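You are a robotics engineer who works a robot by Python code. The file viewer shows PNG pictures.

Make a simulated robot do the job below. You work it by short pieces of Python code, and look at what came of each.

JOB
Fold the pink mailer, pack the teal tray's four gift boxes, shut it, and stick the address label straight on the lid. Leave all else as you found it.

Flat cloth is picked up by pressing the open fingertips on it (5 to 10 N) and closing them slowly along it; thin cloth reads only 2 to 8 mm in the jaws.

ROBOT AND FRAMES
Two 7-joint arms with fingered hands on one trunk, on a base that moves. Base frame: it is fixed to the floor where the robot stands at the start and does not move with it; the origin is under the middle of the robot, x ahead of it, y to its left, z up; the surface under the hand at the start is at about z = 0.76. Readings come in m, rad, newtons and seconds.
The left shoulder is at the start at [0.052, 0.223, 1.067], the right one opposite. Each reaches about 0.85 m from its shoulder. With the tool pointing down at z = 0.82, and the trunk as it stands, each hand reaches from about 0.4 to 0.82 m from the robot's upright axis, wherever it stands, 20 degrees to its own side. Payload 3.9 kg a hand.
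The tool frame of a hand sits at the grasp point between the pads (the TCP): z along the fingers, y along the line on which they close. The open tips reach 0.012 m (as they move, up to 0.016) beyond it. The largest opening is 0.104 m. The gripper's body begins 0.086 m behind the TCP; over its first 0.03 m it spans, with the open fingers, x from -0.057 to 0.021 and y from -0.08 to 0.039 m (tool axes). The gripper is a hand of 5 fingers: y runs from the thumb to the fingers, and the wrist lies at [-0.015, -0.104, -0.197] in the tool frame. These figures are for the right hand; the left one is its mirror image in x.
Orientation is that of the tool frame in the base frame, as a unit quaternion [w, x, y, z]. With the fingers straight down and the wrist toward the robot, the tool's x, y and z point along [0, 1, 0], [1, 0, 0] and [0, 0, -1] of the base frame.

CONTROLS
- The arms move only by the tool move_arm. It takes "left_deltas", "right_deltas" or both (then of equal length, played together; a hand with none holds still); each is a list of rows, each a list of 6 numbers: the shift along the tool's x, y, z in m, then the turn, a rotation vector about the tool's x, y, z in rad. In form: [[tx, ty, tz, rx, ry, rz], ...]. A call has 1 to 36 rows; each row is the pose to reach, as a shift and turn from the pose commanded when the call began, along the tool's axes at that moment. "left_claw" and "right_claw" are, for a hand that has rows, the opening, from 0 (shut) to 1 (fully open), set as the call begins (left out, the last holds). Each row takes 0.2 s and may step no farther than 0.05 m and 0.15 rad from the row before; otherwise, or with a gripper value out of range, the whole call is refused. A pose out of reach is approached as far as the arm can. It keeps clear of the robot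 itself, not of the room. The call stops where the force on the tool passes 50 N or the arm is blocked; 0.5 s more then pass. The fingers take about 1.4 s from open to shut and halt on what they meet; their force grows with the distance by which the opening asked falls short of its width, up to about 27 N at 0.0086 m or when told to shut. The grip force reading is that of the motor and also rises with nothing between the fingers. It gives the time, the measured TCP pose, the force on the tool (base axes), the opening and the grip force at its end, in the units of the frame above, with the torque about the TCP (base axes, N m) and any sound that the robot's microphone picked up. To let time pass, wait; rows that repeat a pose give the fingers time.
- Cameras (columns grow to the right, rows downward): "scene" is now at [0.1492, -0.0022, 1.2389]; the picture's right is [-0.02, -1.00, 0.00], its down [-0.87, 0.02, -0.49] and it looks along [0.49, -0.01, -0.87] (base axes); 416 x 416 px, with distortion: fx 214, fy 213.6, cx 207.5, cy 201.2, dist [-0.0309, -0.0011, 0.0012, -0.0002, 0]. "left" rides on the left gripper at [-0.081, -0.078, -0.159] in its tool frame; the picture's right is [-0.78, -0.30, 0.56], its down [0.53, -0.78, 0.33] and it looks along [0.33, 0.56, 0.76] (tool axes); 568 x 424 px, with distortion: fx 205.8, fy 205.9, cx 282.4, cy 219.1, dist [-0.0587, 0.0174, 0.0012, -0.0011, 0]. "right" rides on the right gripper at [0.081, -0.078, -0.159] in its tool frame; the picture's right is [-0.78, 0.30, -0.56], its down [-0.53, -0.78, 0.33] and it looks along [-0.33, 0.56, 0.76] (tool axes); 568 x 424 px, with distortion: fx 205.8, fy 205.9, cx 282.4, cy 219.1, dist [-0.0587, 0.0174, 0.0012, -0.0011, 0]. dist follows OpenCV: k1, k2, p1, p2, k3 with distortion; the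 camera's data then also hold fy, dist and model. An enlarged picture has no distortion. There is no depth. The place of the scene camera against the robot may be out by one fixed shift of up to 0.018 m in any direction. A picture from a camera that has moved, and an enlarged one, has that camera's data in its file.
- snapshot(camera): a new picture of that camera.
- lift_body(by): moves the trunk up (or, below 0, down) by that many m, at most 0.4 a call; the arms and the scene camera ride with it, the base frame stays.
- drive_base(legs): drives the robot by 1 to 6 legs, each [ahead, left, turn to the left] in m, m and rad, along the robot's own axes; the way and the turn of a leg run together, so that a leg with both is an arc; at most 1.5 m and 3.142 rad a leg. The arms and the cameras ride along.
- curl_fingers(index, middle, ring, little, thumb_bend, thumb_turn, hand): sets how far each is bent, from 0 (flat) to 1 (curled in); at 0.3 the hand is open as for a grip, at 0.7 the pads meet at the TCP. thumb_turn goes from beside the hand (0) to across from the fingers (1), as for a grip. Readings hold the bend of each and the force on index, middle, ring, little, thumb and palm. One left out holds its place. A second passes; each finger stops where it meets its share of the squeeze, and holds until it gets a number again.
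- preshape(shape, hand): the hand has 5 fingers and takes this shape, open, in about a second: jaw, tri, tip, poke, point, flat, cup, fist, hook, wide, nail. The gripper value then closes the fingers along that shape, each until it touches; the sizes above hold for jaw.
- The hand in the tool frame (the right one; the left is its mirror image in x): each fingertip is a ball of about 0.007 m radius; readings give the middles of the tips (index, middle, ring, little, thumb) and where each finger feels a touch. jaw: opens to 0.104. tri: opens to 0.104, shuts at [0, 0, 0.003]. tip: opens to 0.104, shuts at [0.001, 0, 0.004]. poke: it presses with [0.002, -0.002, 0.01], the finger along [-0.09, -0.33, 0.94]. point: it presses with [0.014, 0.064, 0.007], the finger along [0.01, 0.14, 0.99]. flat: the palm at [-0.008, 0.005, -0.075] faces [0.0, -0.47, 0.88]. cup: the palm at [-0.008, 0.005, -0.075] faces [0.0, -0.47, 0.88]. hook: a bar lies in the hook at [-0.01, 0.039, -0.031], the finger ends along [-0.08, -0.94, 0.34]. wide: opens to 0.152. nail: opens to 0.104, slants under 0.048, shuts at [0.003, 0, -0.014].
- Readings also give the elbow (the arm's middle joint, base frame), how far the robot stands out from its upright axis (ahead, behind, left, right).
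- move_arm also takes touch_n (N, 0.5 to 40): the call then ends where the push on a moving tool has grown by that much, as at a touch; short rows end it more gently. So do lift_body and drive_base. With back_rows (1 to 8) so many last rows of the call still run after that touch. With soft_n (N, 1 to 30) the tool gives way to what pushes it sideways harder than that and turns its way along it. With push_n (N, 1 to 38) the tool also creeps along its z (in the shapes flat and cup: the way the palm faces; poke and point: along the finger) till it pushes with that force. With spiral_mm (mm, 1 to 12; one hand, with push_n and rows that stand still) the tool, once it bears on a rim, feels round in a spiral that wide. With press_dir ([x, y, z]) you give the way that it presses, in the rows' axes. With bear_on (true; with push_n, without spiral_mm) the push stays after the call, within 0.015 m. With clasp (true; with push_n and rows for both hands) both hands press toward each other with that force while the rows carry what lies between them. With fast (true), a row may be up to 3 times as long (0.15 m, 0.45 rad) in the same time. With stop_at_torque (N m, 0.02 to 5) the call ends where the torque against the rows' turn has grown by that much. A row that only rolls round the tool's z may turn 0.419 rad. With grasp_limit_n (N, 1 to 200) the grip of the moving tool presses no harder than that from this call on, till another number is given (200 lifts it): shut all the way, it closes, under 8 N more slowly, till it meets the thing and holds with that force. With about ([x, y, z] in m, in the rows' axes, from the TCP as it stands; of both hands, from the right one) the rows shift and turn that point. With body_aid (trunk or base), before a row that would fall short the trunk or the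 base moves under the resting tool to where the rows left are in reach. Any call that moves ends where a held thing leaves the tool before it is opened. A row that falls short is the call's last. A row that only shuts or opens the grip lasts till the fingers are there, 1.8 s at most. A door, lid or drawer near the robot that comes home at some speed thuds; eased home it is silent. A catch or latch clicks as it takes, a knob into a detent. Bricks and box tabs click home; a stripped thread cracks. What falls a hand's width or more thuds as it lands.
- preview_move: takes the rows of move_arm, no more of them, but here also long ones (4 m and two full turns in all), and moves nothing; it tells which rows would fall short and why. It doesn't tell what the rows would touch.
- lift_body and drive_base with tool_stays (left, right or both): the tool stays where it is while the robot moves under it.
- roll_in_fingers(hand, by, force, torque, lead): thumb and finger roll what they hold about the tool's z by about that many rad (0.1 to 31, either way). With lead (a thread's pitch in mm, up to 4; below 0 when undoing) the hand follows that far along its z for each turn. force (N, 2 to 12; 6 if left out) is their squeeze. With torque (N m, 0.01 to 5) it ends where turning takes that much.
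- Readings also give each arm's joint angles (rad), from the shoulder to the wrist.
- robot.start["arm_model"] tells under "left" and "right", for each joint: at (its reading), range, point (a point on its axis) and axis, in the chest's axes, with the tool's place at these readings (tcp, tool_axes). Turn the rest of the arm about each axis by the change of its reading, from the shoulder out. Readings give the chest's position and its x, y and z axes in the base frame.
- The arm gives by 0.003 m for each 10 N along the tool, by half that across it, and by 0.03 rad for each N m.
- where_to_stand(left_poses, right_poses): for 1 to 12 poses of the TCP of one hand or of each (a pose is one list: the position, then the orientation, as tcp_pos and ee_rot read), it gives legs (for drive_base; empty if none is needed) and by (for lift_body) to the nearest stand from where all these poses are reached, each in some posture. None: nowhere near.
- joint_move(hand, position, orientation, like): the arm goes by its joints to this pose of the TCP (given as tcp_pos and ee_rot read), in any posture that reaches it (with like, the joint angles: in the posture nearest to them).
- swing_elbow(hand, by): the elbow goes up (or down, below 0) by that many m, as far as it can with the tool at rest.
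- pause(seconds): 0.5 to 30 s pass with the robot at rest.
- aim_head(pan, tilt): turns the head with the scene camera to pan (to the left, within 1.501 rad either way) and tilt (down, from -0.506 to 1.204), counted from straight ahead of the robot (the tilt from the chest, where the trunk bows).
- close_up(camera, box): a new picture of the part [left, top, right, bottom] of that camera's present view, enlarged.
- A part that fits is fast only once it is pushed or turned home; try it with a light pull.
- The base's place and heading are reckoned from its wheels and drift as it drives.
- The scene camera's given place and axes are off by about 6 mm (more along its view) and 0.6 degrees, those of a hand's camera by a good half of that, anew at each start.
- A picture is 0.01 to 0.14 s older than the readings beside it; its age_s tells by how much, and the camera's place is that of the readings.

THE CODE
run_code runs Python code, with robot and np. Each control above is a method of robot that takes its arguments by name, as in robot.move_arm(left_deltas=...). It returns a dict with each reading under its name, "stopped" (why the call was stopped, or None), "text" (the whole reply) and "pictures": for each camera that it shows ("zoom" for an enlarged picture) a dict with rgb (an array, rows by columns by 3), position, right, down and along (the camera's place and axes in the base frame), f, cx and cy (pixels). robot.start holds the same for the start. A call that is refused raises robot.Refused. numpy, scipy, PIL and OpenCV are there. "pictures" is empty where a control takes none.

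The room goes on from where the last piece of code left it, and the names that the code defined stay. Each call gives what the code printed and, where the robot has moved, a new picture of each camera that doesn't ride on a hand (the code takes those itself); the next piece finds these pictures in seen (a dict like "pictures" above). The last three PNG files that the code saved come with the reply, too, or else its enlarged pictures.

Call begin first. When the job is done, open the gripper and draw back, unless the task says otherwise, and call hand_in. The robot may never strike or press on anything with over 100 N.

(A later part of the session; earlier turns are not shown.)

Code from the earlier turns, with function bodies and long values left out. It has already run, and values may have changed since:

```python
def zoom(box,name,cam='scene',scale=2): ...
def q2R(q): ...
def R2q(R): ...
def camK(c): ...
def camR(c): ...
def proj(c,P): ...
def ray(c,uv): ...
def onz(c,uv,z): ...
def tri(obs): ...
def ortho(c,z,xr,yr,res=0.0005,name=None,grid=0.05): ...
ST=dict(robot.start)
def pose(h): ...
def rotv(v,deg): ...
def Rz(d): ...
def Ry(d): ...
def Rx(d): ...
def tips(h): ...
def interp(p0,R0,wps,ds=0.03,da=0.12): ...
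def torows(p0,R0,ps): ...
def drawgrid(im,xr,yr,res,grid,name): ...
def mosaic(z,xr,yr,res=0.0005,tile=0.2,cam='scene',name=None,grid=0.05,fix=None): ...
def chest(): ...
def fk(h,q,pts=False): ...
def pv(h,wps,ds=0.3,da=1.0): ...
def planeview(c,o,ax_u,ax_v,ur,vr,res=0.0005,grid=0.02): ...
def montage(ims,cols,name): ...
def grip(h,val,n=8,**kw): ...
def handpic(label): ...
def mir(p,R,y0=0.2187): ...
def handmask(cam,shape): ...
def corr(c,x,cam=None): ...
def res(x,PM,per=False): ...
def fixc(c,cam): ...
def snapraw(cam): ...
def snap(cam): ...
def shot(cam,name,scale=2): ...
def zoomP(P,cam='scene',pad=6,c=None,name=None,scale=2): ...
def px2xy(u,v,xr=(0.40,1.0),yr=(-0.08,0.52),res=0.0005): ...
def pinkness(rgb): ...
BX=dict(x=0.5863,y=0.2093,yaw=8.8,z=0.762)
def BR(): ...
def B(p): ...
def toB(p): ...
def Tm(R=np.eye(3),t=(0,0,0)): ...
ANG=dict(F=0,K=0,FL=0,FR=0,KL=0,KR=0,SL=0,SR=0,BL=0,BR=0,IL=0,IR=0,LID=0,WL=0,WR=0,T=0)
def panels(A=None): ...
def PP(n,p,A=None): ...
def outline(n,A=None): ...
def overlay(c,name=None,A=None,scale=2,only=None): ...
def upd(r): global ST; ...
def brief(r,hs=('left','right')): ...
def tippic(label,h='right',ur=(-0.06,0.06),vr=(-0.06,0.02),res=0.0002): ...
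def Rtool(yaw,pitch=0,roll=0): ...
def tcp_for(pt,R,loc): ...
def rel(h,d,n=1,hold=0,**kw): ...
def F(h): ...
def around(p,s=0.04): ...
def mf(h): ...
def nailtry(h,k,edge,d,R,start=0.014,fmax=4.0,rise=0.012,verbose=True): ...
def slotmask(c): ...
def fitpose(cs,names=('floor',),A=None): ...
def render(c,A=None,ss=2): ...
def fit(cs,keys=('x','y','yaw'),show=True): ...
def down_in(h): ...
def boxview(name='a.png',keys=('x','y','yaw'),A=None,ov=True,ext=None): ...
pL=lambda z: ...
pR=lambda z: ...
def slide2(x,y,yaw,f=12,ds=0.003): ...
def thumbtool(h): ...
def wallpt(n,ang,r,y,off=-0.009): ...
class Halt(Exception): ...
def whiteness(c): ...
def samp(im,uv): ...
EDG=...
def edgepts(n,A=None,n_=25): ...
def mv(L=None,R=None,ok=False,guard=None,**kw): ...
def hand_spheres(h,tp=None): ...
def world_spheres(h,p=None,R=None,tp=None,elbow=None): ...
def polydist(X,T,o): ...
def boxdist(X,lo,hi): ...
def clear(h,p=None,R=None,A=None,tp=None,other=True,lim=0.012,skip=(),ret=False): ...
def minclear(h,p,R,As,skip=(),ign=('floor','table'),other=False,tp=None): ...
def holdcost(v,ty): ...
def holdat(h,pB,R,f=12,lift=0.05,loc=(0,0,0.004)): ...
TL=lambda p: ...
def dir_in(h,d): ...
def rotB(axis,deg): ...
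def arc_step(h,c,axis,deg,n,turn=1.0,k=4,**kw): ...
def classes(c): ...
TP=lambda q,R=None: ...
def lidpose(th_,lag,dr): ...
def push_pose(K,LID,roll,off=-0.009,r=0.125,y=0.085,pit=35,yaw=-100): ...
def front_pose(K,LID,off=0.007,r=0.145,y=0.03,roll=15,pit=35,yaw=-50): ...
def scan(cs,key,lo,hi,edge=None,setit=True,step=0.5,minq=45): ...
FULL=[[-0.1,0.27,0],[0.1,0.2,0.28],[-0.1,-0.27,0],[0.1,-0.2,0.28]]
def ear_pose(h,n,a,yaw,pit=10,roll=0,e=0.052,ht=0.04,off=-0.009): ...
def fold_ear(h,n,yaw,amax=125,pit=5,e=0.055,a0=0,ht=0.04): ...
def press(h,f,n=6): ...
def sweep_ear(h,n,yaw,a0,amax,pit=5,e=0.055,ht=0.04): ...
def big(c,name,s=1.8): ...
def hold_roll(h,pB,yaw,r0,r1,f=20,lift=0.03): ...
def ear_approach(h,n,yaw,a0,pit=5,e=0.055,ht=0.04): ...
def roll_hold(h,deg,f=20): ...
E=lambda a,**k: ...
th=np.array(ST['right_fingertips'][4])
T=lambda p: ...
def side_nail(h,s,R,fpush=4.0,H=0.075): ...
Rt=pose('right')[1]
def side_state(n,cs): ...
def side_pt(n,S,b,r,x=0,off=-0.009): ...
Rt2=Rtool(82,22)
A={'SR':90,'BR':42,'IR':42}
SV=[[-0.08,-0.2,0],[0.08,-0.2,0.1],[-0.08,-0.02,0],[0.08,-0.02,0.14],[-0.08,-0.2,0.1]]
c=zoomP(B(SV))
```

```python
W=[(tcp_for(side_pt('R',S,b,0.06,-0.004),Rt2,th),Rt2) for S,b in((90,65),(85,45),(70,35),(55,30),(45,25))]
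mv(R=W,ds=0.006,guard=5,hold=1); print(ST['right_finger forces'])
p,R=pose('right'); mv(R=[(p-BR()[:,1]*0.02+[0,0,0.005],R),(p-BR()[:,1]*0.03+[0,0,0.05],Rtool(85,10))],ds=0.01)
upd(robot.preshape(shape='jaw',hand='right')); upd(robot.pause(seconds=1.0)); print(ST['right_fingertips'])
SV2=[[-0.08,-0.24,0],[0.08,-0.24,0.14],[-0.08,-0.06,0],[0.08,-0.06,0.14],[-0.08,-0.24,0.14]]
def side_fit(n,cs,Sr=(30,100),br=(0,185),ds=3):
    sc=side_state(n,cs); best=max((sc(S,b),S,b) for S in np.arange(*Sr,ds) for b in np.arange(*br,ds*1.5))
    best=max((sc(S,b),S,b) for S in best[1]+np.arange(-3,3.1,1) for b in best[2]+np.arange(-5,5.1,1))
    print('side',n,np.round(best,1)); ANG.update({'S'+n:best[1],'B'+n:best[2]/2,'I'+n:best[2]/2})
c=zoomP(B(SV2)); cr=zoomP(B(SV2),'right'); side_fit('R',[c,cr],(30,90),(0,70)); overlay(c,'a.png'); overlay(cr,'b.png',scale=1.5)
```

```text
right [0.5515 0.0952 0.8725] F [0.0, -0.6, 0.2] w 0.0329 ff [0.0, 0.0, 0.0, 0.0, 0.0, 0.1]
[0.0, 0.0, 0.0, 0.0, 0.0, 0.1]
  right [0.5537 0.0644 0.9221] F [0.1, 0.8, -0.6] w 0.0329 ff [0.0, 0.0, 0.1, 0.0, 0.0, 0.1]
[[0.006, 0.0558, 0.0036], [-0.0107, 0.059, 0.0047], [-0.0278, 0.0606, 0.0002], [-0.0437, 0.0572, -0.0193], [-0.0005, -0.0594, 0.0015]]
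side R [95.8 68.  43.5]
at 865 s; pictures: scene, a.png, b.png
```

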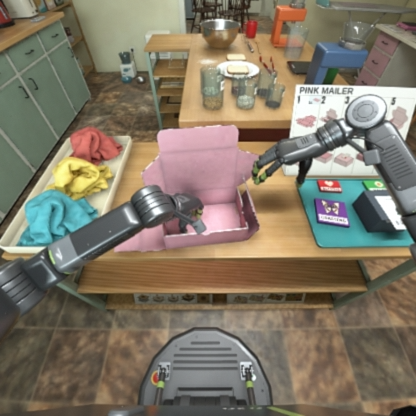

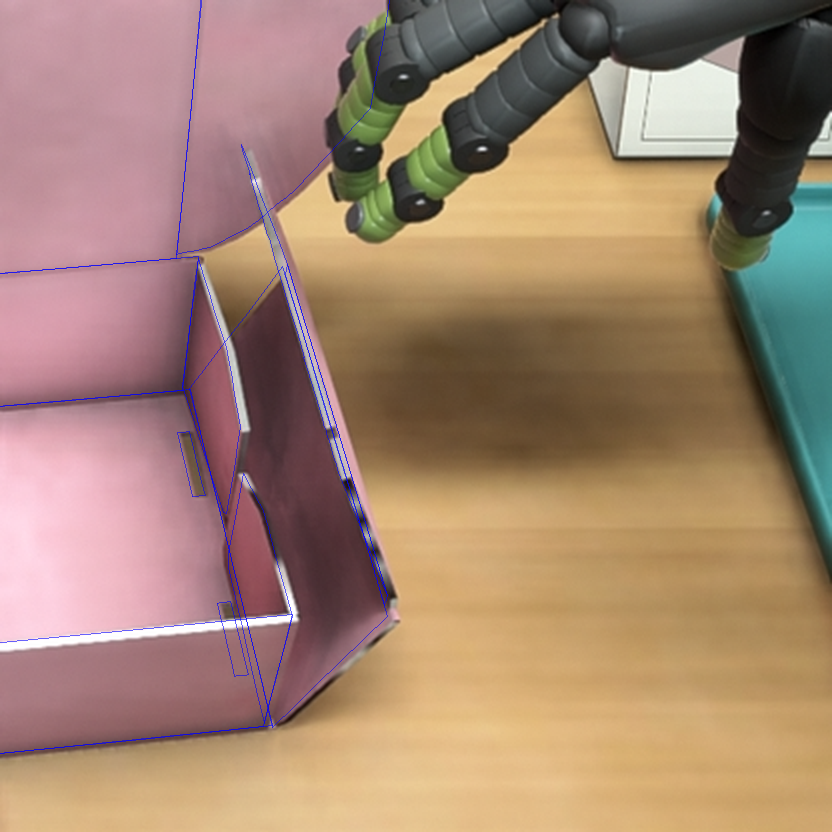

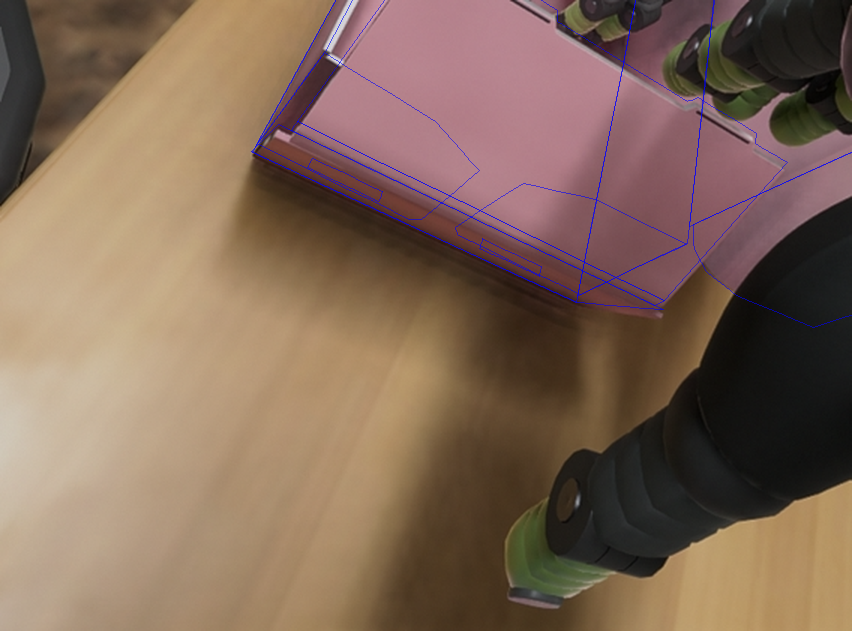

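```python
def jaw_pose(h,n,S,b,pit,g,r=0.056,x=-0.01,off=-0.010):
    s=1 if n=='L' else -1; R=Rtool(-90*s,pit); q=toB(side_pt(n,S,b,r,0,off)); q[0]=x
    return (tcp_for(B(q),R,(0,0.007+0.052*g,0.004)),R)
def thumb_at(h,w,g): return toB(w[0]+w[1]@np.array([0,-0.007-0.052*g,0.003]))
grip('right',0.62,5,grasp_limit_n=12)
J=lambda S,b,pit,g,**k:jaw_pose('right','R',S,b,pit,g,**k)
for S,b,pit,g in((67,44,25,.62),(90,55,25,.62),(90,75,25,.62),(90,90,20,.6),(90,105,12,.55),(90,120,4,.5)):
    w=J(S,b,pit,g); print(S,b,thumb_at('right',w,g),end=' '); clear('right',*w,A={'SR':S,'BR':b/2,'IR':b/2},lim=0.012,skip=('tip0','tip1','tip2'))
mv(R=[J(67,44,25,.62,off=-0.03,r=0.075),J(67,44,25,.62,off=-0.02)],ds=0.012,quiet=True)
for S,b,pit,g in((70,48,25,.62),(82,55,25,.62),(90,60,25,.62),(90,75,25,.62),(90,90,20,.6)):
    mv(R=J(S,b,pit,g),ds=0.004,guard=5,hold=2,quiet=True,right_claw=g); print(S,b,toB(tips('right')[[1,4]]).ravel(),mf('right')@BR(),ST['right_finger forces'])
for S,b,pit,g in((90,105,12,.55),(90,120,4,.5)):
    mv(R=J(S,b,pit,g),ds=0.004,guard=7,hold=3,quiet=True,right_claw=g); print(S,b,toB(tips('right')[[1,4]]).ravel(),mf('right')@BR(),ST['right_finger forces'])
A={'SR':90,'BR':60,'IR':60}
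c=zoomP(B(SV)); overlay(c,'a.png',A); overlay(zoomP(B(SV),'left'),'b.png',A,1.5); overlay(zoomP(B(SV),'right'),'c.png',A,1.5)
```

```text
67 44 [-0.01   -0.205   0.0954] right reach 0.520 [(1, 'IR', 'f1')]
90 55 [-0.01   -0.1449  0.0849] right reach 0.506 [(7, 'IR', 'f1')]
90 75 [-0.01   -0.1327  0.0683] right reach 0.509 [(9, 'IR', 'f0'), (9, 'SR', 'tip4'), (10, 'BR', 'tip4')]
90 90 [-0.01   -0.1282  0.0607] right reach 0.504 [(6, 'SR', 'tip4'), (8, 'FR', 'tip4'), (10, 'IR', 'f0')]
90 105 [-0.01   -0.1248  0.0567] right reach 0.497 [(5, 'SR', 'tip4'), (7, 'FR', 'tip4'), (11, 'IR', 'f0')]
90 120 [-0.01   -0.1236  0.0518] right reach 0.492 [(6, 'SR', 'tip4'), (8, 'FR', 'tip4')]
70 48 [ 0.0028 -0.1215  0.128  -0.0094 -0.1949  0.0941] [ 0.3823 -0.4638  0.01  ] [0.1, 0.0, 0.1, 0.1, 0.0, 0.1]
82 55 [ 0.001  -0.0907  0.121  -0.0118 -0.1631  0.0881] [ 0.0989 -0.2018 -0.02  ] [0.7, 0.1, 0.0, 0.0, 0.1, 0.0]
90 60 [ 0.0017 -0.0702  0.113  -0.0111 -0.1428  0.0805] [-0.6025 -0.1762  0.38  ] [0.8, 0.1, 0.0, 0.0, 0.1, 0.0]
90 75 [ 0.0003 -0.061   0.1012 -0.0122 -0.1341  0.0675] [-0.2    -0.7327  1.46  ] [0.0, 1.2, 0.1, 0.0, 0.0, 0.0]
90 90 [ 0.0019 -0.055   0.0864 -0.0086 -0.1275  0.061 ] [ 0.8597 -0.9782  1.18  ] [0.1, 1.2, 0.0, 0.0, 0.0, 0.0]
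90 105 [ 0.0019 -0.0535  0.0708 -0.0097 -0.125   0.0572] [ 0.0362 -0.3157  1.41  ] [0.0, 1.3, 0.1, 0.0, 0.0, 0.0]
90 120 [-0.0003 -0.0594  0.0549 -0.0116 -0.1233  0.0504] [ 0.301  -1.4005  2.66  ] [0.1, 1.4, 0.0, 0.0, 0.5, 0.1]
at 882 s; pictures: scene, a.png, b.png, c.png
```

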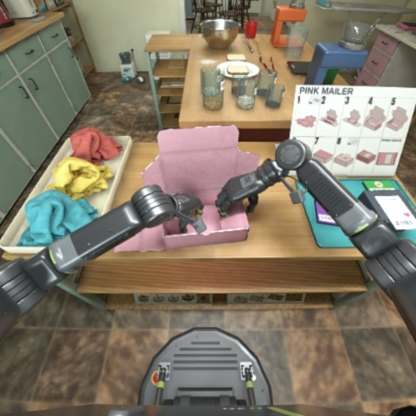

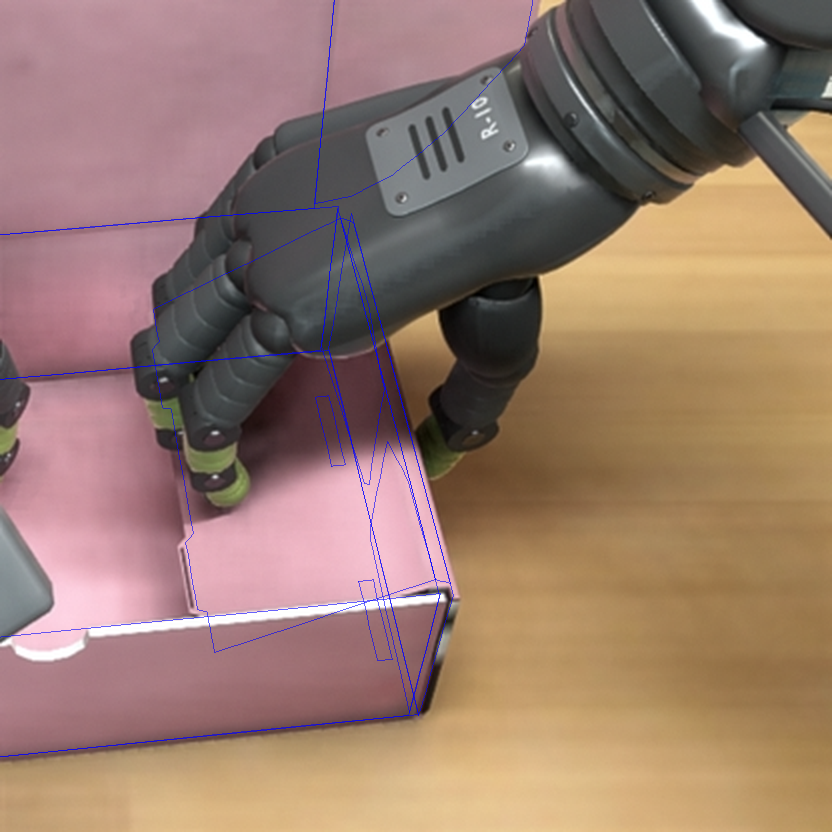

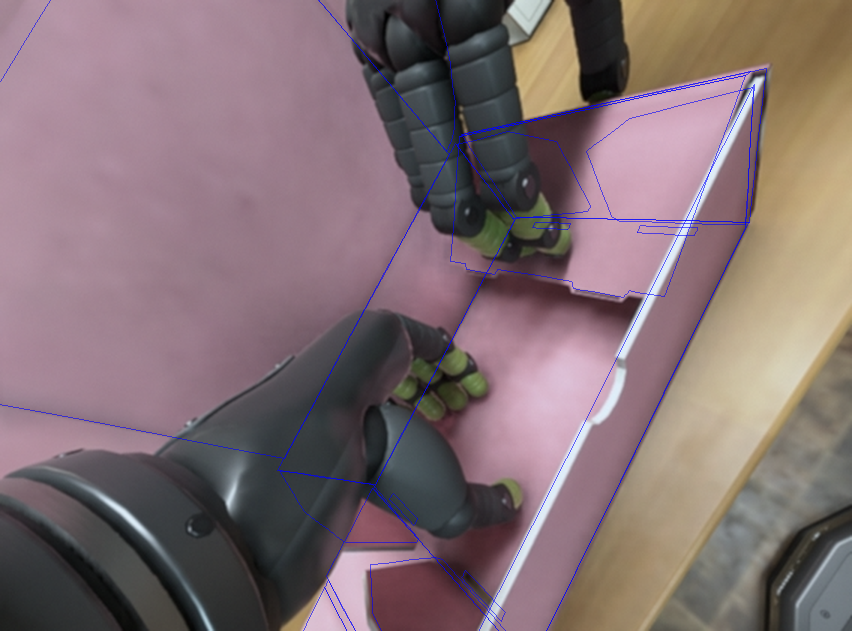

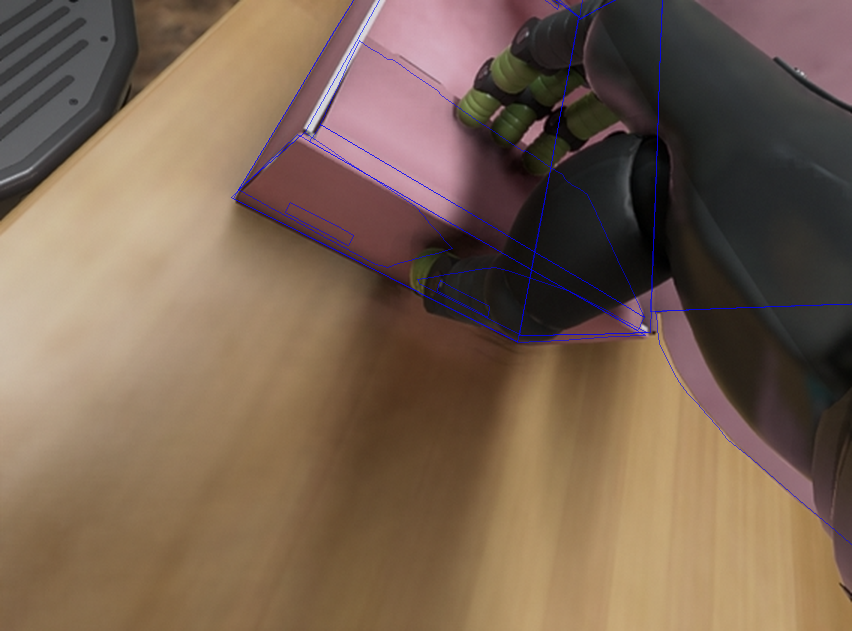

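```python
for S,b,pit,g in((90,128,1,.475),(90,136,-2,.44),(90,144,-4,.395),(90,151,-6,.345),(90,158,-7,.29),(90,164,-8,.24)):
    w=J(S,b,pit,g,r=0.054,off=-0.009)
    mv(R=w,ds=0.004,guard=9,hold=3,quiet=True,right_claw=g); print(S,b,toB(tips('right')[[1,4]]).ravel(),mf('right')@BR(),ST['right_finger forces'],ST['right_gripper_width'])
A={'SR':90,'BR':82,'IR':82}
c=zoomP(B(SV)); overlay(c,'a.png',A); overlay(zoomP(B([[-0.08,-0.12,0],[0.08,-0.12,0.08],[-0.08,-0.06,0],[0.08,-0.06,0.0],[-0.08,-0.12,0.08]]),'left'),'b.png',A,1.8)
```

```text
90 128 [ 0.0026 -0.0615  0.048  -0.0088 -0.1264  0.0476] [-0.5529  0.6533  0.89  ] [0.0, 1.4, 0.1, 0.0, 0.0, 0.0] 0.0493
90 136 [ 0.     -0.0656  0.041  -0.0107 -0.1288  0.0443] [0.336 1.06  0.98 ] [0.0, 1.6, 0.0, 0.0, 0.0, 0.0] 0.0463
90 144 [ 0.0007 -0.07    0.0385 -0.01   -0.1245  0.0414] [-0.3294  0.1161  1.93  ] [0.1, 0.0, 1.6, 0.0, 0.2, 0.1] 0.0387
90 151 [ 0.0019 -0.0793  0.0298 -0.0098 -0.1251  0.0355] [ 0.3856 -0.0619  2.09  ] [1.1, 0.5, 0.0, 0.0, 0.3, 0.1] 0.0334
90 158 [ 0.0005 -0.0806  0.0262 -0.0109 -0.1232  0.0324] [ 0.2869 -0.6949  2.56  ] [0.8, 0.8, 0.1, 0.1, 0.9, 0.1] 0.027
90 164 [ 0.0001 -0.0875  0.0238 -0.0099 -0.1248  0.0298] [0.1476 0.5272 2.8   ] [2.0, 1.7, 0.5, 0.0, 2.4, 0.0] 0.0238
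at 891 s; pictures: scene, a.png, b.png
```

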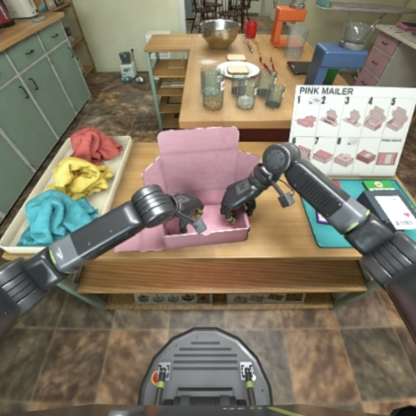

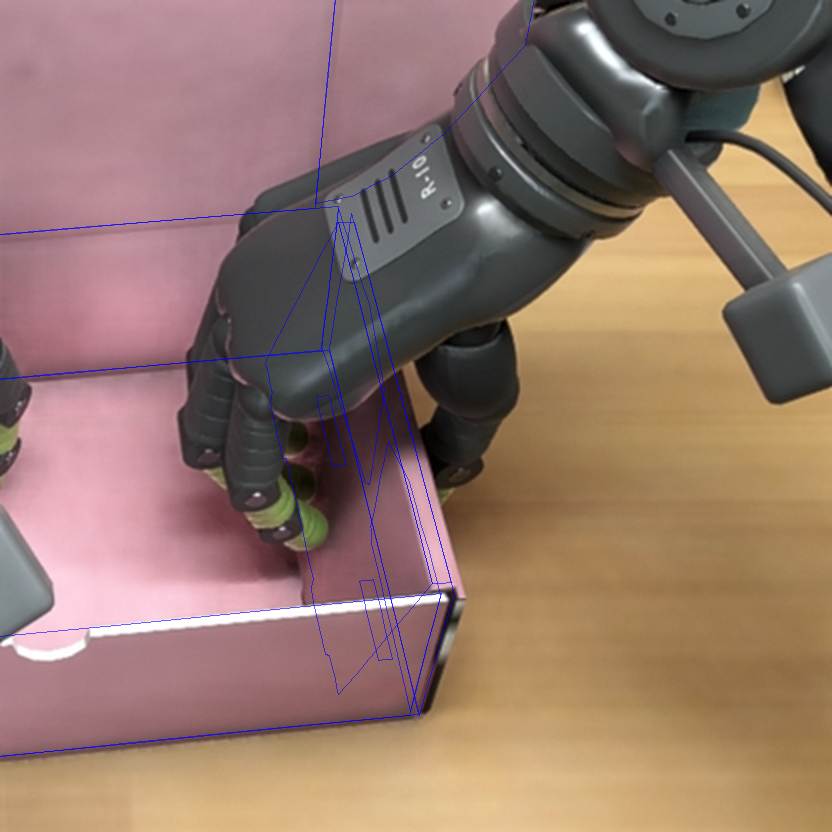

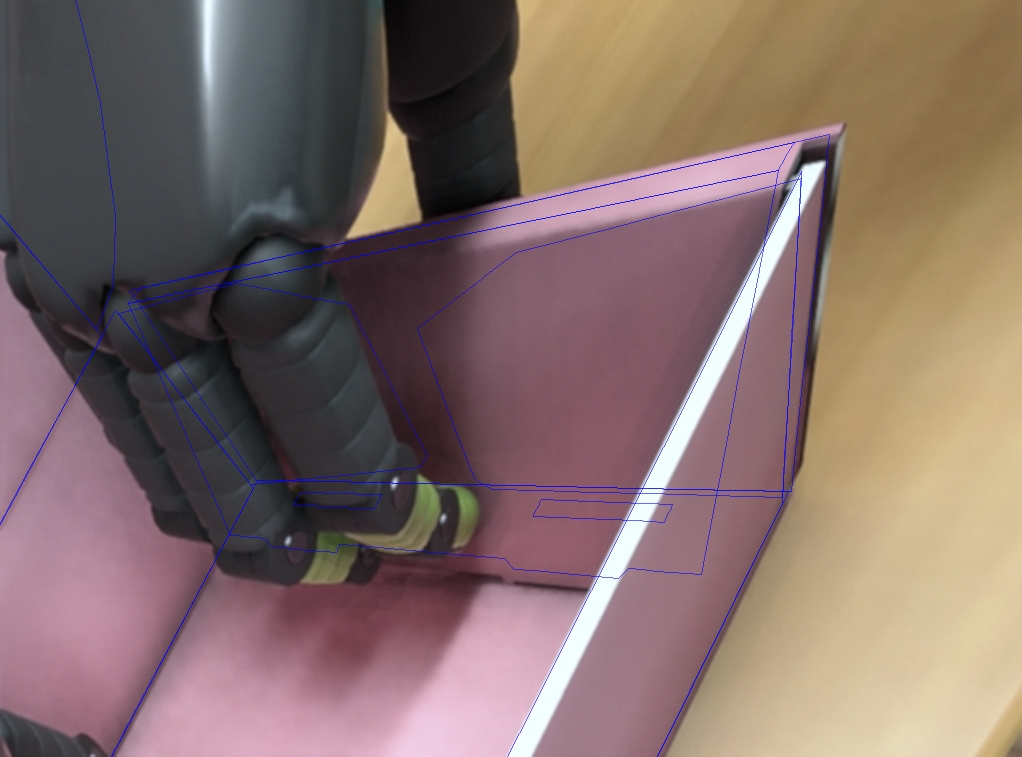

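```python
def pinch_pose(s,g,z=0.027,pit=-8,x=-0.01):
    R=Rtool(-90*s,pit); return (tcp_for(B([x,s*0.1248,z+0.003]),R,(0,-0.007-0.052*g,0.003)),R)
for g in(0.19,0.15,0.11,0.07):
    r=mv(R=pinch_pose(-1,g),ds=0.003,hold=4,quiet=True,right_claw=g,grasp_limit_n=25); print(g,toB(tips('right')[[1,4]]).ravel(),mf('right')@BR(),ST['right_finger forces'],ST['right_gripper_width'])
A={'SR':90,'BR':90,'IR':90}
c=zoomP(B(SV)); overlay(c,'a.png',A); overlay(zoomP(B([[-0.08,-0.12,0],[0.08,-0.12,0.08],[-0.08,-0.06,0],[0.08,-0.06,0.0],[-0.08,-0.12,0.08]]),'left'),'b.png',A,1.8)
```

```text
0.19 [ 0.0001 -0.0881  0.0243 -0.0107 -0.124   0.0298] [-1.1258  2.1436  2.87  ] [4.6, 3.3, 1.1, 0.1, 6.3, 0.1] 0.0217
0.15 [ 0.0006 -0.0916  0.0243 -0.0102 -0.1227  0.0301] [-1.3384  3.5245  2.91  ] [7.2, 5.2, 1.6, 0.0, 10.3, 0.0] 0.0194
!! heard: click, click
0.11 [ 0.0012 -0.1016  0.026  -0.0099 -0.1232  0.0304] [-1.9477  1.0558  0.12  ] [2.1, 1.4, 0.6, 0.0, 2.5, 0.1] 0.0134
0.07 [ 0.0011 -0.1033  0.0264 -0.0099 -0.1248  0.0309] [0.1191 2.4011 0.1   ] [3.4, 2.7, 0.5, 0.9, 5.1, 0.0] 0.0098
at 897 s; pictures: scene, a.png, b.png
```

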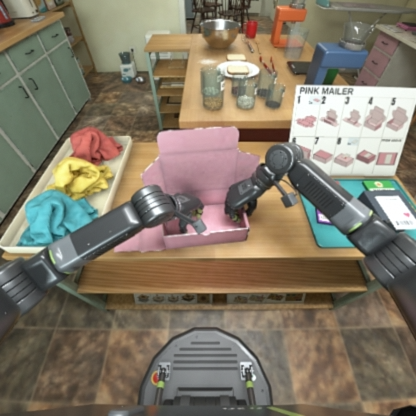

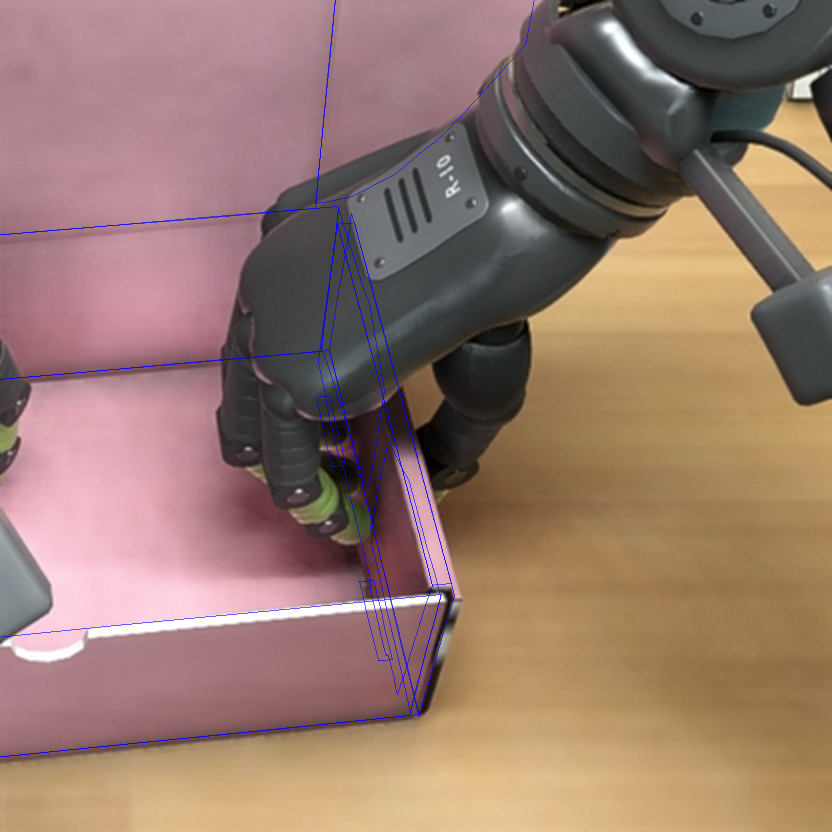

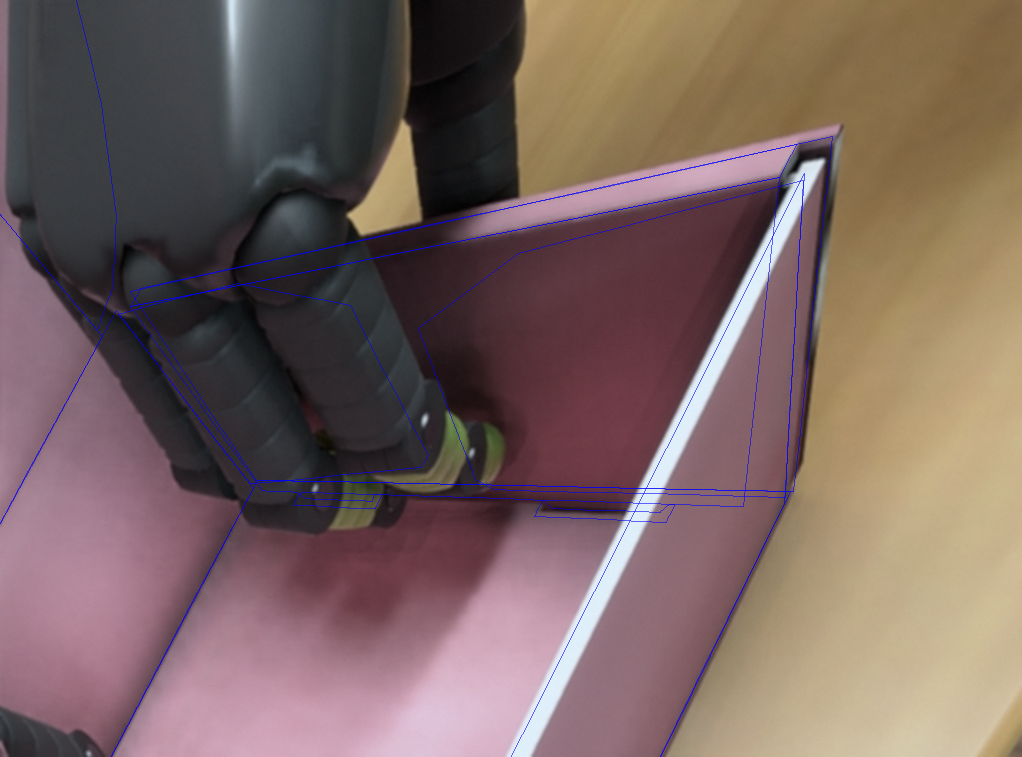

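```python
for g in(0.15,0.3): r=grip('right',g,4); print(ST['right_finger forces'],ST['right_gripper_width'])
p,R=pose('right'); mv(R=[(p+[0,0,0.09],R)],ds=0.01,guard=5); mv(R=(B([-0.01,-0.17,0.14]),Rtool(70,0)),ds=0.02,quiet=True)
ANG.update(SR=90,BR=90,IR=90,FR=90,KR=90)
c=zoomP(B(FULL)); fit(c,('x','y','yaw','K','LID','WL')); scan(c,'F',75,100); overlay(c,'a.png')
big(zoomP(B([[-0.08,-0.12,0],[0.08,-0.12,0.08],[-0.08,-0.06,0],[0.08,-0.06,0.0],[-0.08,-0.12,0.08]]),'left'),'b.png'); big(zoomP(B([[-0.08,-0.13,0],[0.08,-0.13,0.08],[-0.08,-0.08,0],[0.08,-0.08,0.0],[-0.08,-0.13,0.08]]),pad=2),'c.png',2)
```

```text
[0.4, 0.5, 0.4, 0.0, 0.0, 0.0] 0.0135
[0.0, 0.0, 0.1, 0.0, 0.1, 0.1] 0.0298
  right [0.5335 0.1428 0.883 ] F [0.0, 0.4, 0.0] w 0.0298 ff [0.0, 0.1, 0.0, 0.1, 0.0, 0.0]
fit {'x': 0.5328, 'y': 0.2577, 'yaw': 6.42, 'K': 85.9292, 'LID': -1.0652, 'WL': 43.0277} cost 193
F [(90.2, 119)]
at 906 s; pictures: scene, a.png, b.png, c.png
```

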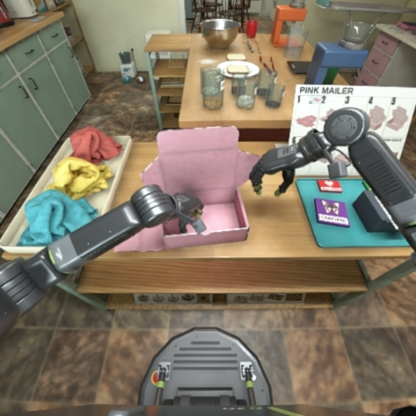

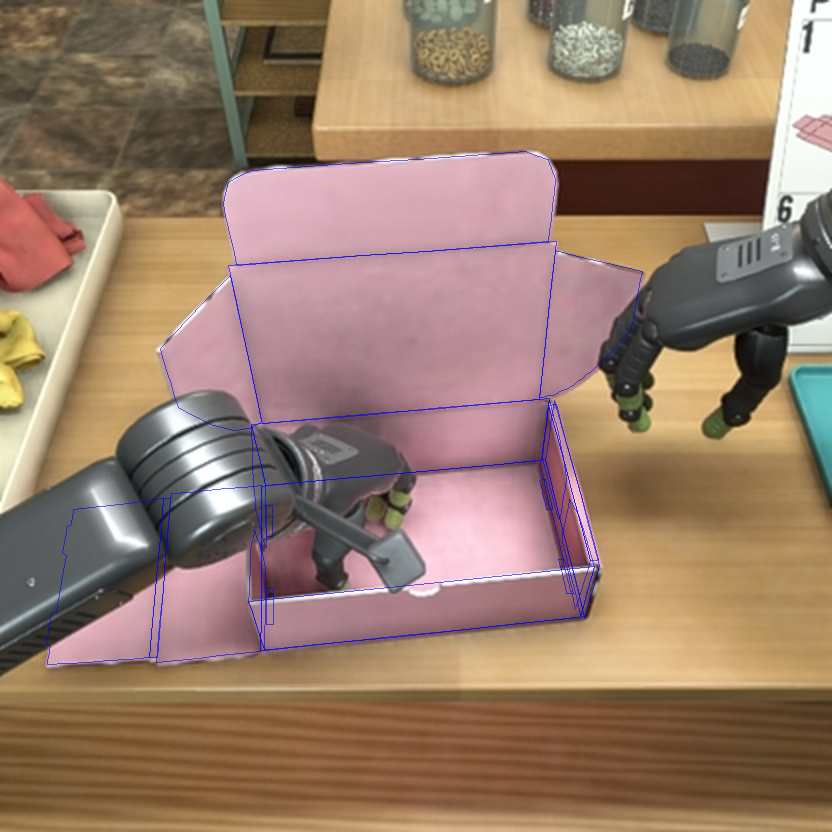

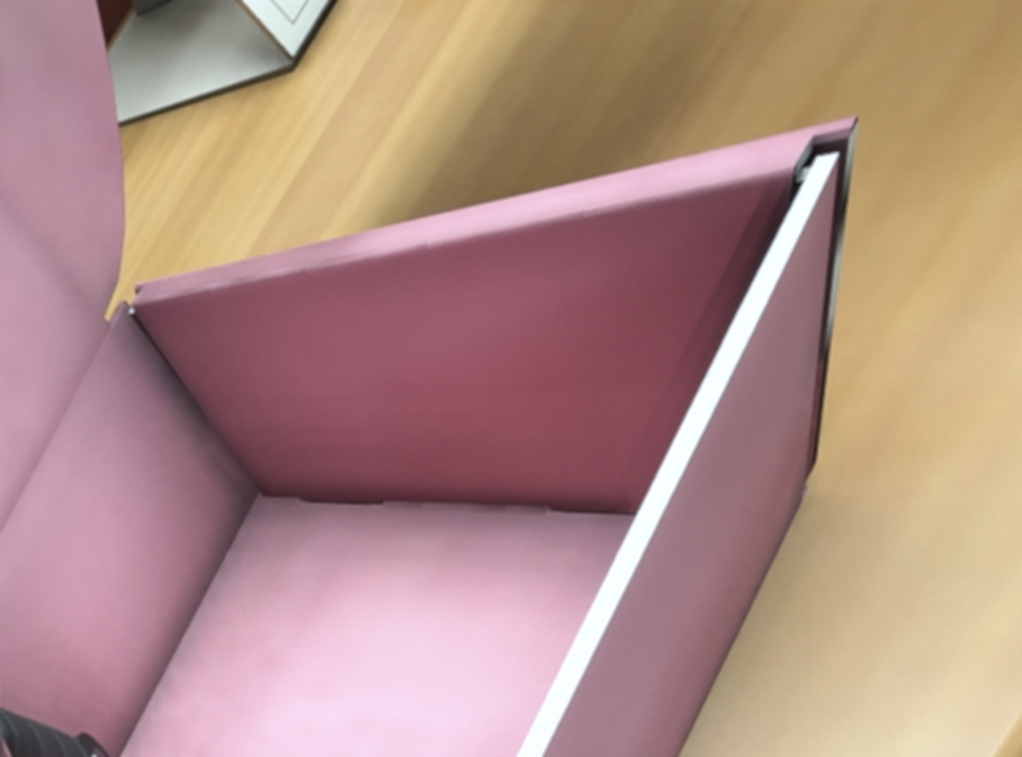

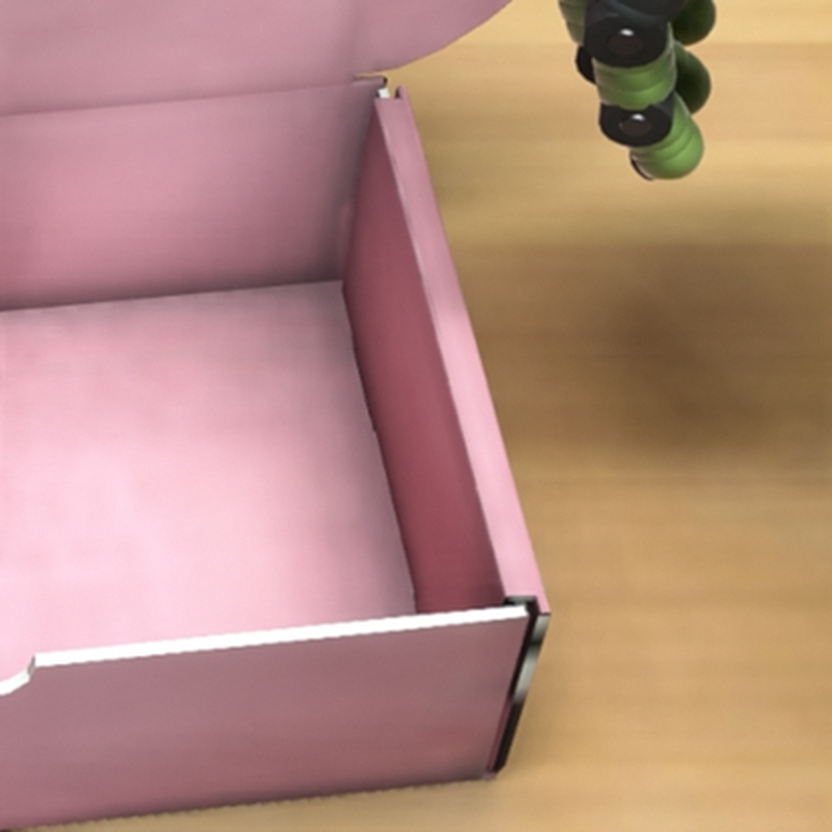

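```python
def wall_pinch(h,s,z=0.045,f=10):
    key='L' if h=='left' else 'R'; R=Rtool(-90*s,0); t=lambda z_:(tcp_for(B([-0.012,s*0.1135,z_]),R,(0,0,0.003)),R)
    grip(h,0.3,3); mv(**{key:[t(0.11)]},ds=0.02,quiet=True); mv(**{key:[t(z)]},ds=0.006,guard=4,quiet=True)
    r=grip(h,0.0,4,grasp_limit_n=f); brief(r,[h])
def drag_box(h,x,y,yaw,ds=0.006):
    key='L' if h=='left' else 'R'; p,R=pose(h); b0=B([0,0,0]); dR=Rz(yaw-BX['yaw']); b1=np.array([x,y,b0[2]])
    mv(**{key:(b1+dR@(p-b0),dR@R)},ds=ds,da=0.03,guard=8,hold=2); BX.update(x=x,y=y,yaw=yaw)
p,R=pose('left'); mv(L=[(p+[0,0,0.035],R),(p+[-0.005,0,0.12],R),(B([-0.05,0.2,0.15]),Rtool(-45))],ds=0.015,quiet=True)
wall_pinch('right',-1)
drag_box('right',0.535,0.20,0.0)
grip('right',0.35,4); p,R=pose('right'); mv(R=(p+[0,0,0.07],R),ds=0.01,guard=5)
c=zoomP(B(FULL)); fit(c,('x','y','yaw','K','LID','WL')); overlay(c,'a.png')
```

```text
right [0.534  0.144  0.8104] F [0.5, 0.5, -0.2] w 0.0049 ff [5.7, 2.3, 1.0, 0.5, 9.4, 0.1]
  right [0.5239 0.0872 0.8115] F [0.2, -0.1, 0.3] w 0.0028 ff [5.3, 2.3, 1.3, 0.4, 9.2, 0.0]
  right [0.5219 0.0859 0.8793] F [-0.1, -0.2, -0.5] w 0.0382 ff [0.1, 0.0, 0.0, 0.1, 0.0, 0.1]
fit {'x': 0.5441, 'y': 0.1961, 'yaw': -4.2381, 'K': 87.2539, 'LID': -2.1012, 'WL': 44.2814} cost 115
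at 927 s; pictures: scene, a.png
```

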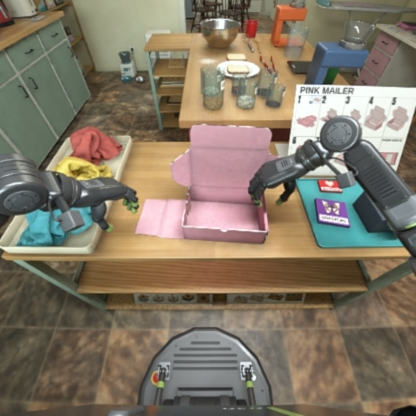

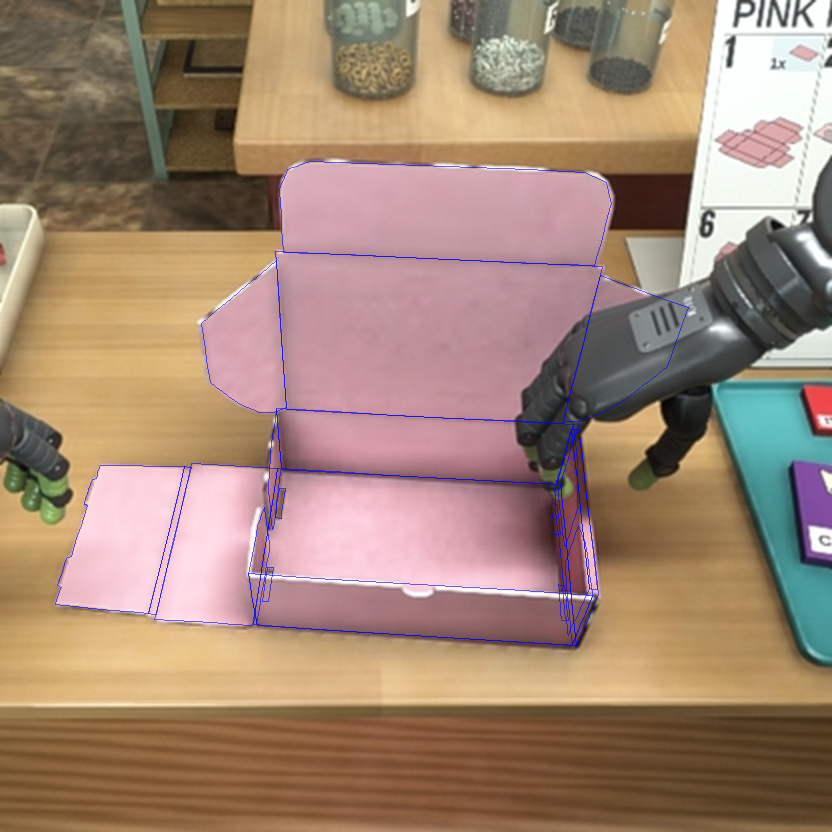

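```python
ey=BR()[:,1]; ex=BR()[:,0]
grip('right',0.5,3); p,R=pose('right'); mv(R=(B([-0.01,-0.06,0.125]),Rtool(50)),ds=0.02,quiet=True)
holdat('right',(-0.005,-0.04),Rtool(35),f=22,lift=0.11)
upd(robot.preshape(shape='point',hand='left')); upd(robot.pause(seconds=1.0)); ixL=np.array(ST['left_fingertips'][0])
c=zoomP(B(FULL)); fit(c,('x','y','yaw','K','LID','WL'))
def wing_pose(K,LID,W,yaw=-15,pit=28,off=0.007,e=0.05):
    R=Rtool(yaw,pit); return (tcp_for(PP('WL',[e,-0.085,off],{'K':K,'LID':LID,'WL':W}),R,ixL),R)
S_=[(87,-2,44,0.03),(87,-2,44,0.012),(84,-8,25,.007),(83,-12,5,.007),(83,-16,-15,.007),(83,-18,-30,.007)]
for K,L,W_,o in S_: print(toB(PP('WL',[0.05,-0.085,o],{'K':K,'LID':L,'WL':W_})),end=' '); clear('left',*wing_pose(K,L,W_,off=o),A={'K':K,'LID':L,'WL':W_},lim=0.02,skip=('tip0',))
pv('left',[wing_pose(K,L,W_,off=o) for K,L,W_,o in S_],ds=0.04,da=0.2)
```

```text
right [0.5385 0.1575 0.7752] F [-1.1, -2.9, 22.8] w 0.053 ff [4.8, 1.9, 0.1, 0.1, 16.2, 0.0]
fit {'x': 0.5434, 'y': 0.1963, 'yaw': -4.5222, 'K': 87.9269, 'LID': -3.2366, 'WL': 43.234} cost 253
[0.0275 0.1201 0.1595] left reach 0.312 []
[0.0404 0.1326 0.1584] left reach 0.323 [(6, 'WL', 'f0')]
[0.0737 0.1474 0.1587] left reach 0.353 [(3, 'WL', 'f0')]
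[0.098  0.1542 0.1535] left reach 0.377 [(5, 'WL', 'f0')]
[0.1199 0.1551 0.1453] left reach 0.401 [(6, 'WL', 'f0')]
[0.1341 0.1518 0.1385] left reach 0.416 [(6, 'WL', 'f0')]
left every row is in reach
at 939 s; pictures: scene, 1022_zoom.png
```

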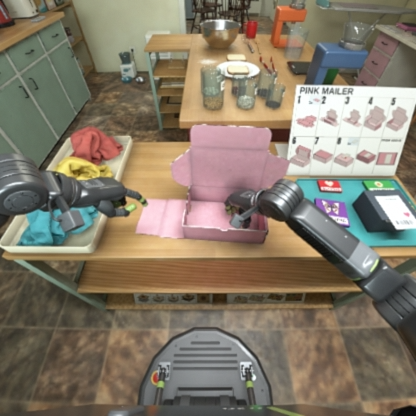

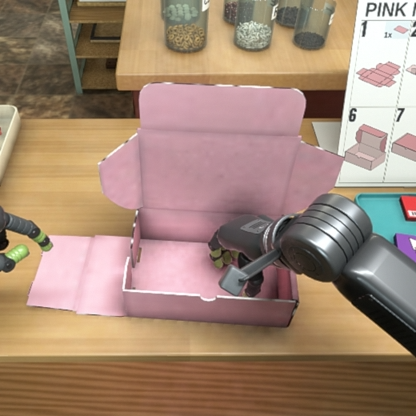

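```python
w0=wing_pose(87,-2,44,off=0.03)
mv(L=[(w0[0]+ey*0.07-ex*0.025,w0[1]),(w0[0]-ex*0.015,w0[1]),w0],ds=0.015,quiet=True)
for K,L,W_,o in S_[1:5]:
    mv(L=wing_pose(K,L,W_,off=o),ds=0.005,guard=4,hold=2,quiet=True); print(toB(tips('left')[0]),mf('left')@BR(),ST['left_finger forces'])
ANG.update(K=83,LID=-16,WL=-10)
c=zoomP(B(FULL)); cr=snap('right'); fit([c,cr],('K','LID','WL')); overlay(c,'a.png'); overlay(cr,'b.png',scale=1.6)
```

```text
[0.0419 0.1341 0.1563] [-0.0449  0.187  -0.05  ] [0.1, 0.0, 0.0, 0.0, 0.0, 0.0]
[0.0727 0.1469 0.1594] [-1.1162 -0.2187 -0.27  ] [0.7, 0.1, 0.0, 0.0, 0.1, 0.0]
[0.097  0.1539 0.1562] [-1.0425 -0.263   0.2   ] [1.0, 0.0, 0.1, 0.0, 0.1, 0.1]
[0.1184 0.1551 0.1436] [-1.5085  0.302   0.39  ] [1.7, 0.2, 0.0, 0.1, 0.0, 0.1]
fit {'K': 83.7562, 'LID': -7.5441, 'WL': -33.1821} cost 738
at 951 s; pictures: scene, a.png, b.png
```

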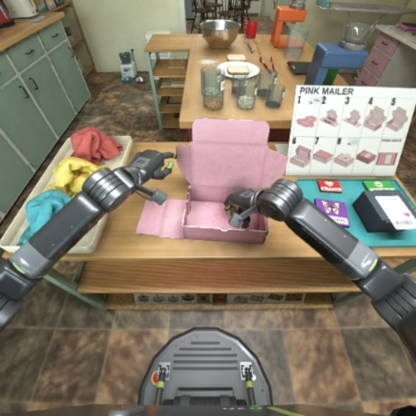

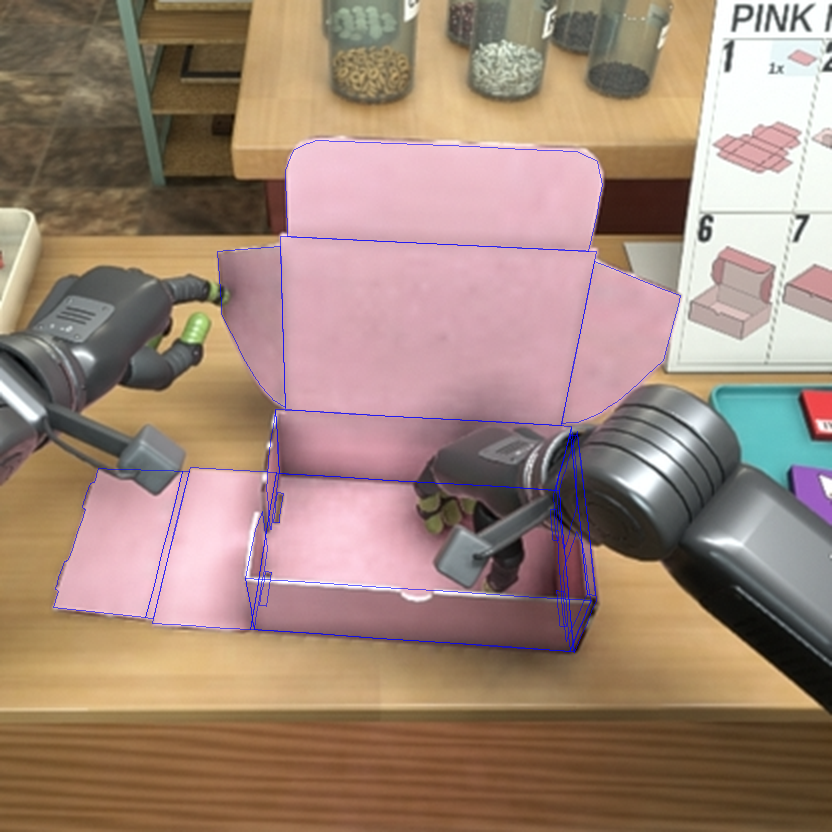

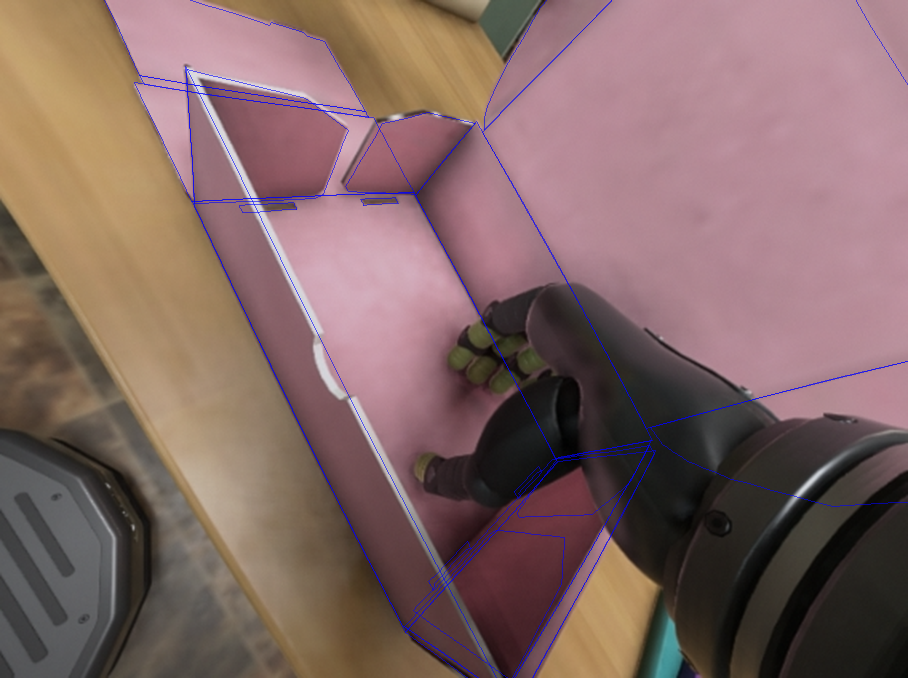

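```python
mv(L=[wing_pose(83,-12,5),wing_pose(84,-8,25),wing_pose(87,-2,44,off=0.012)],ds=0.01,quiet=True)
mv(L=(B([-0.01,0.24,0.13]),Rtool(-72,8)),ds=0.02,da=0.1,quiet=True)
ANG.update(K=85,LID=-3,WL=5)
c=zoomP(B(FULL)); cr=snap('right'); cl=snap('left'); fit([c,cr,cl],('x','y','yaw','K','LID','WL')); overlay(c,'a.png'); overlay(cl,'b.png',scale=1.6)
print(toB(outline('WL')))
thumbtool('left'); upd(robot.curl_fingers(index=0.97,hand='left')); thL=np.array(ST['left_fingertips'][4])
R=Rtool(-72,8); clear('left',tcp_for(B([0,0.278,0.007]),R,thL),R,lim=0.03)
scan(c,'F',80,100); scan([c,cr,cl],'FL',75,105,setit=False); scan([c,cr,cl],'KL',75,105,setit=False)
```

```text
fit {'x': 0.5428, 'y': 0.196, 'yaw': -4.5811, 'K': 83.7078, 'LID': -1.1147, 'WL': -6.1081} cost 1244
[[0.0804 0.105  0.0716]
 [0.082  0.1169 0.0734]
 [0.0844 0.1299 0.0811]
 [0.088  0.1448 0.0968]
 [0.0945 0.1662 0.1292]
 [0.101  0.1662 0.1788]
 [0.0972 0.105  0.2005]]
[[-0.0045, -0.0117, -0.0506], [0.0089, -0.0036, -0.0471], [0.0254, -0.0073, -0.0561], [0.0377, -0.0083, -0.0622], [-0.0001, -0.0343, -0.0123]] [0.95, 0.93, 0.95, 0.96, 0.38, 1.0]
left reach 0.522 [(2, 'table', 'tip4'), (9, 'IL', 'tip4'), (15, 'cloth', 'wrist')]
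F [(91.2, 98)]
FL [(87.8, 87), (88.8, 42), (94.2, 30)]
KL [(90.2, 41), (91.5, 27), (96.5, 31)]
at 964 s; pictures: scene, a.png, b.png
```

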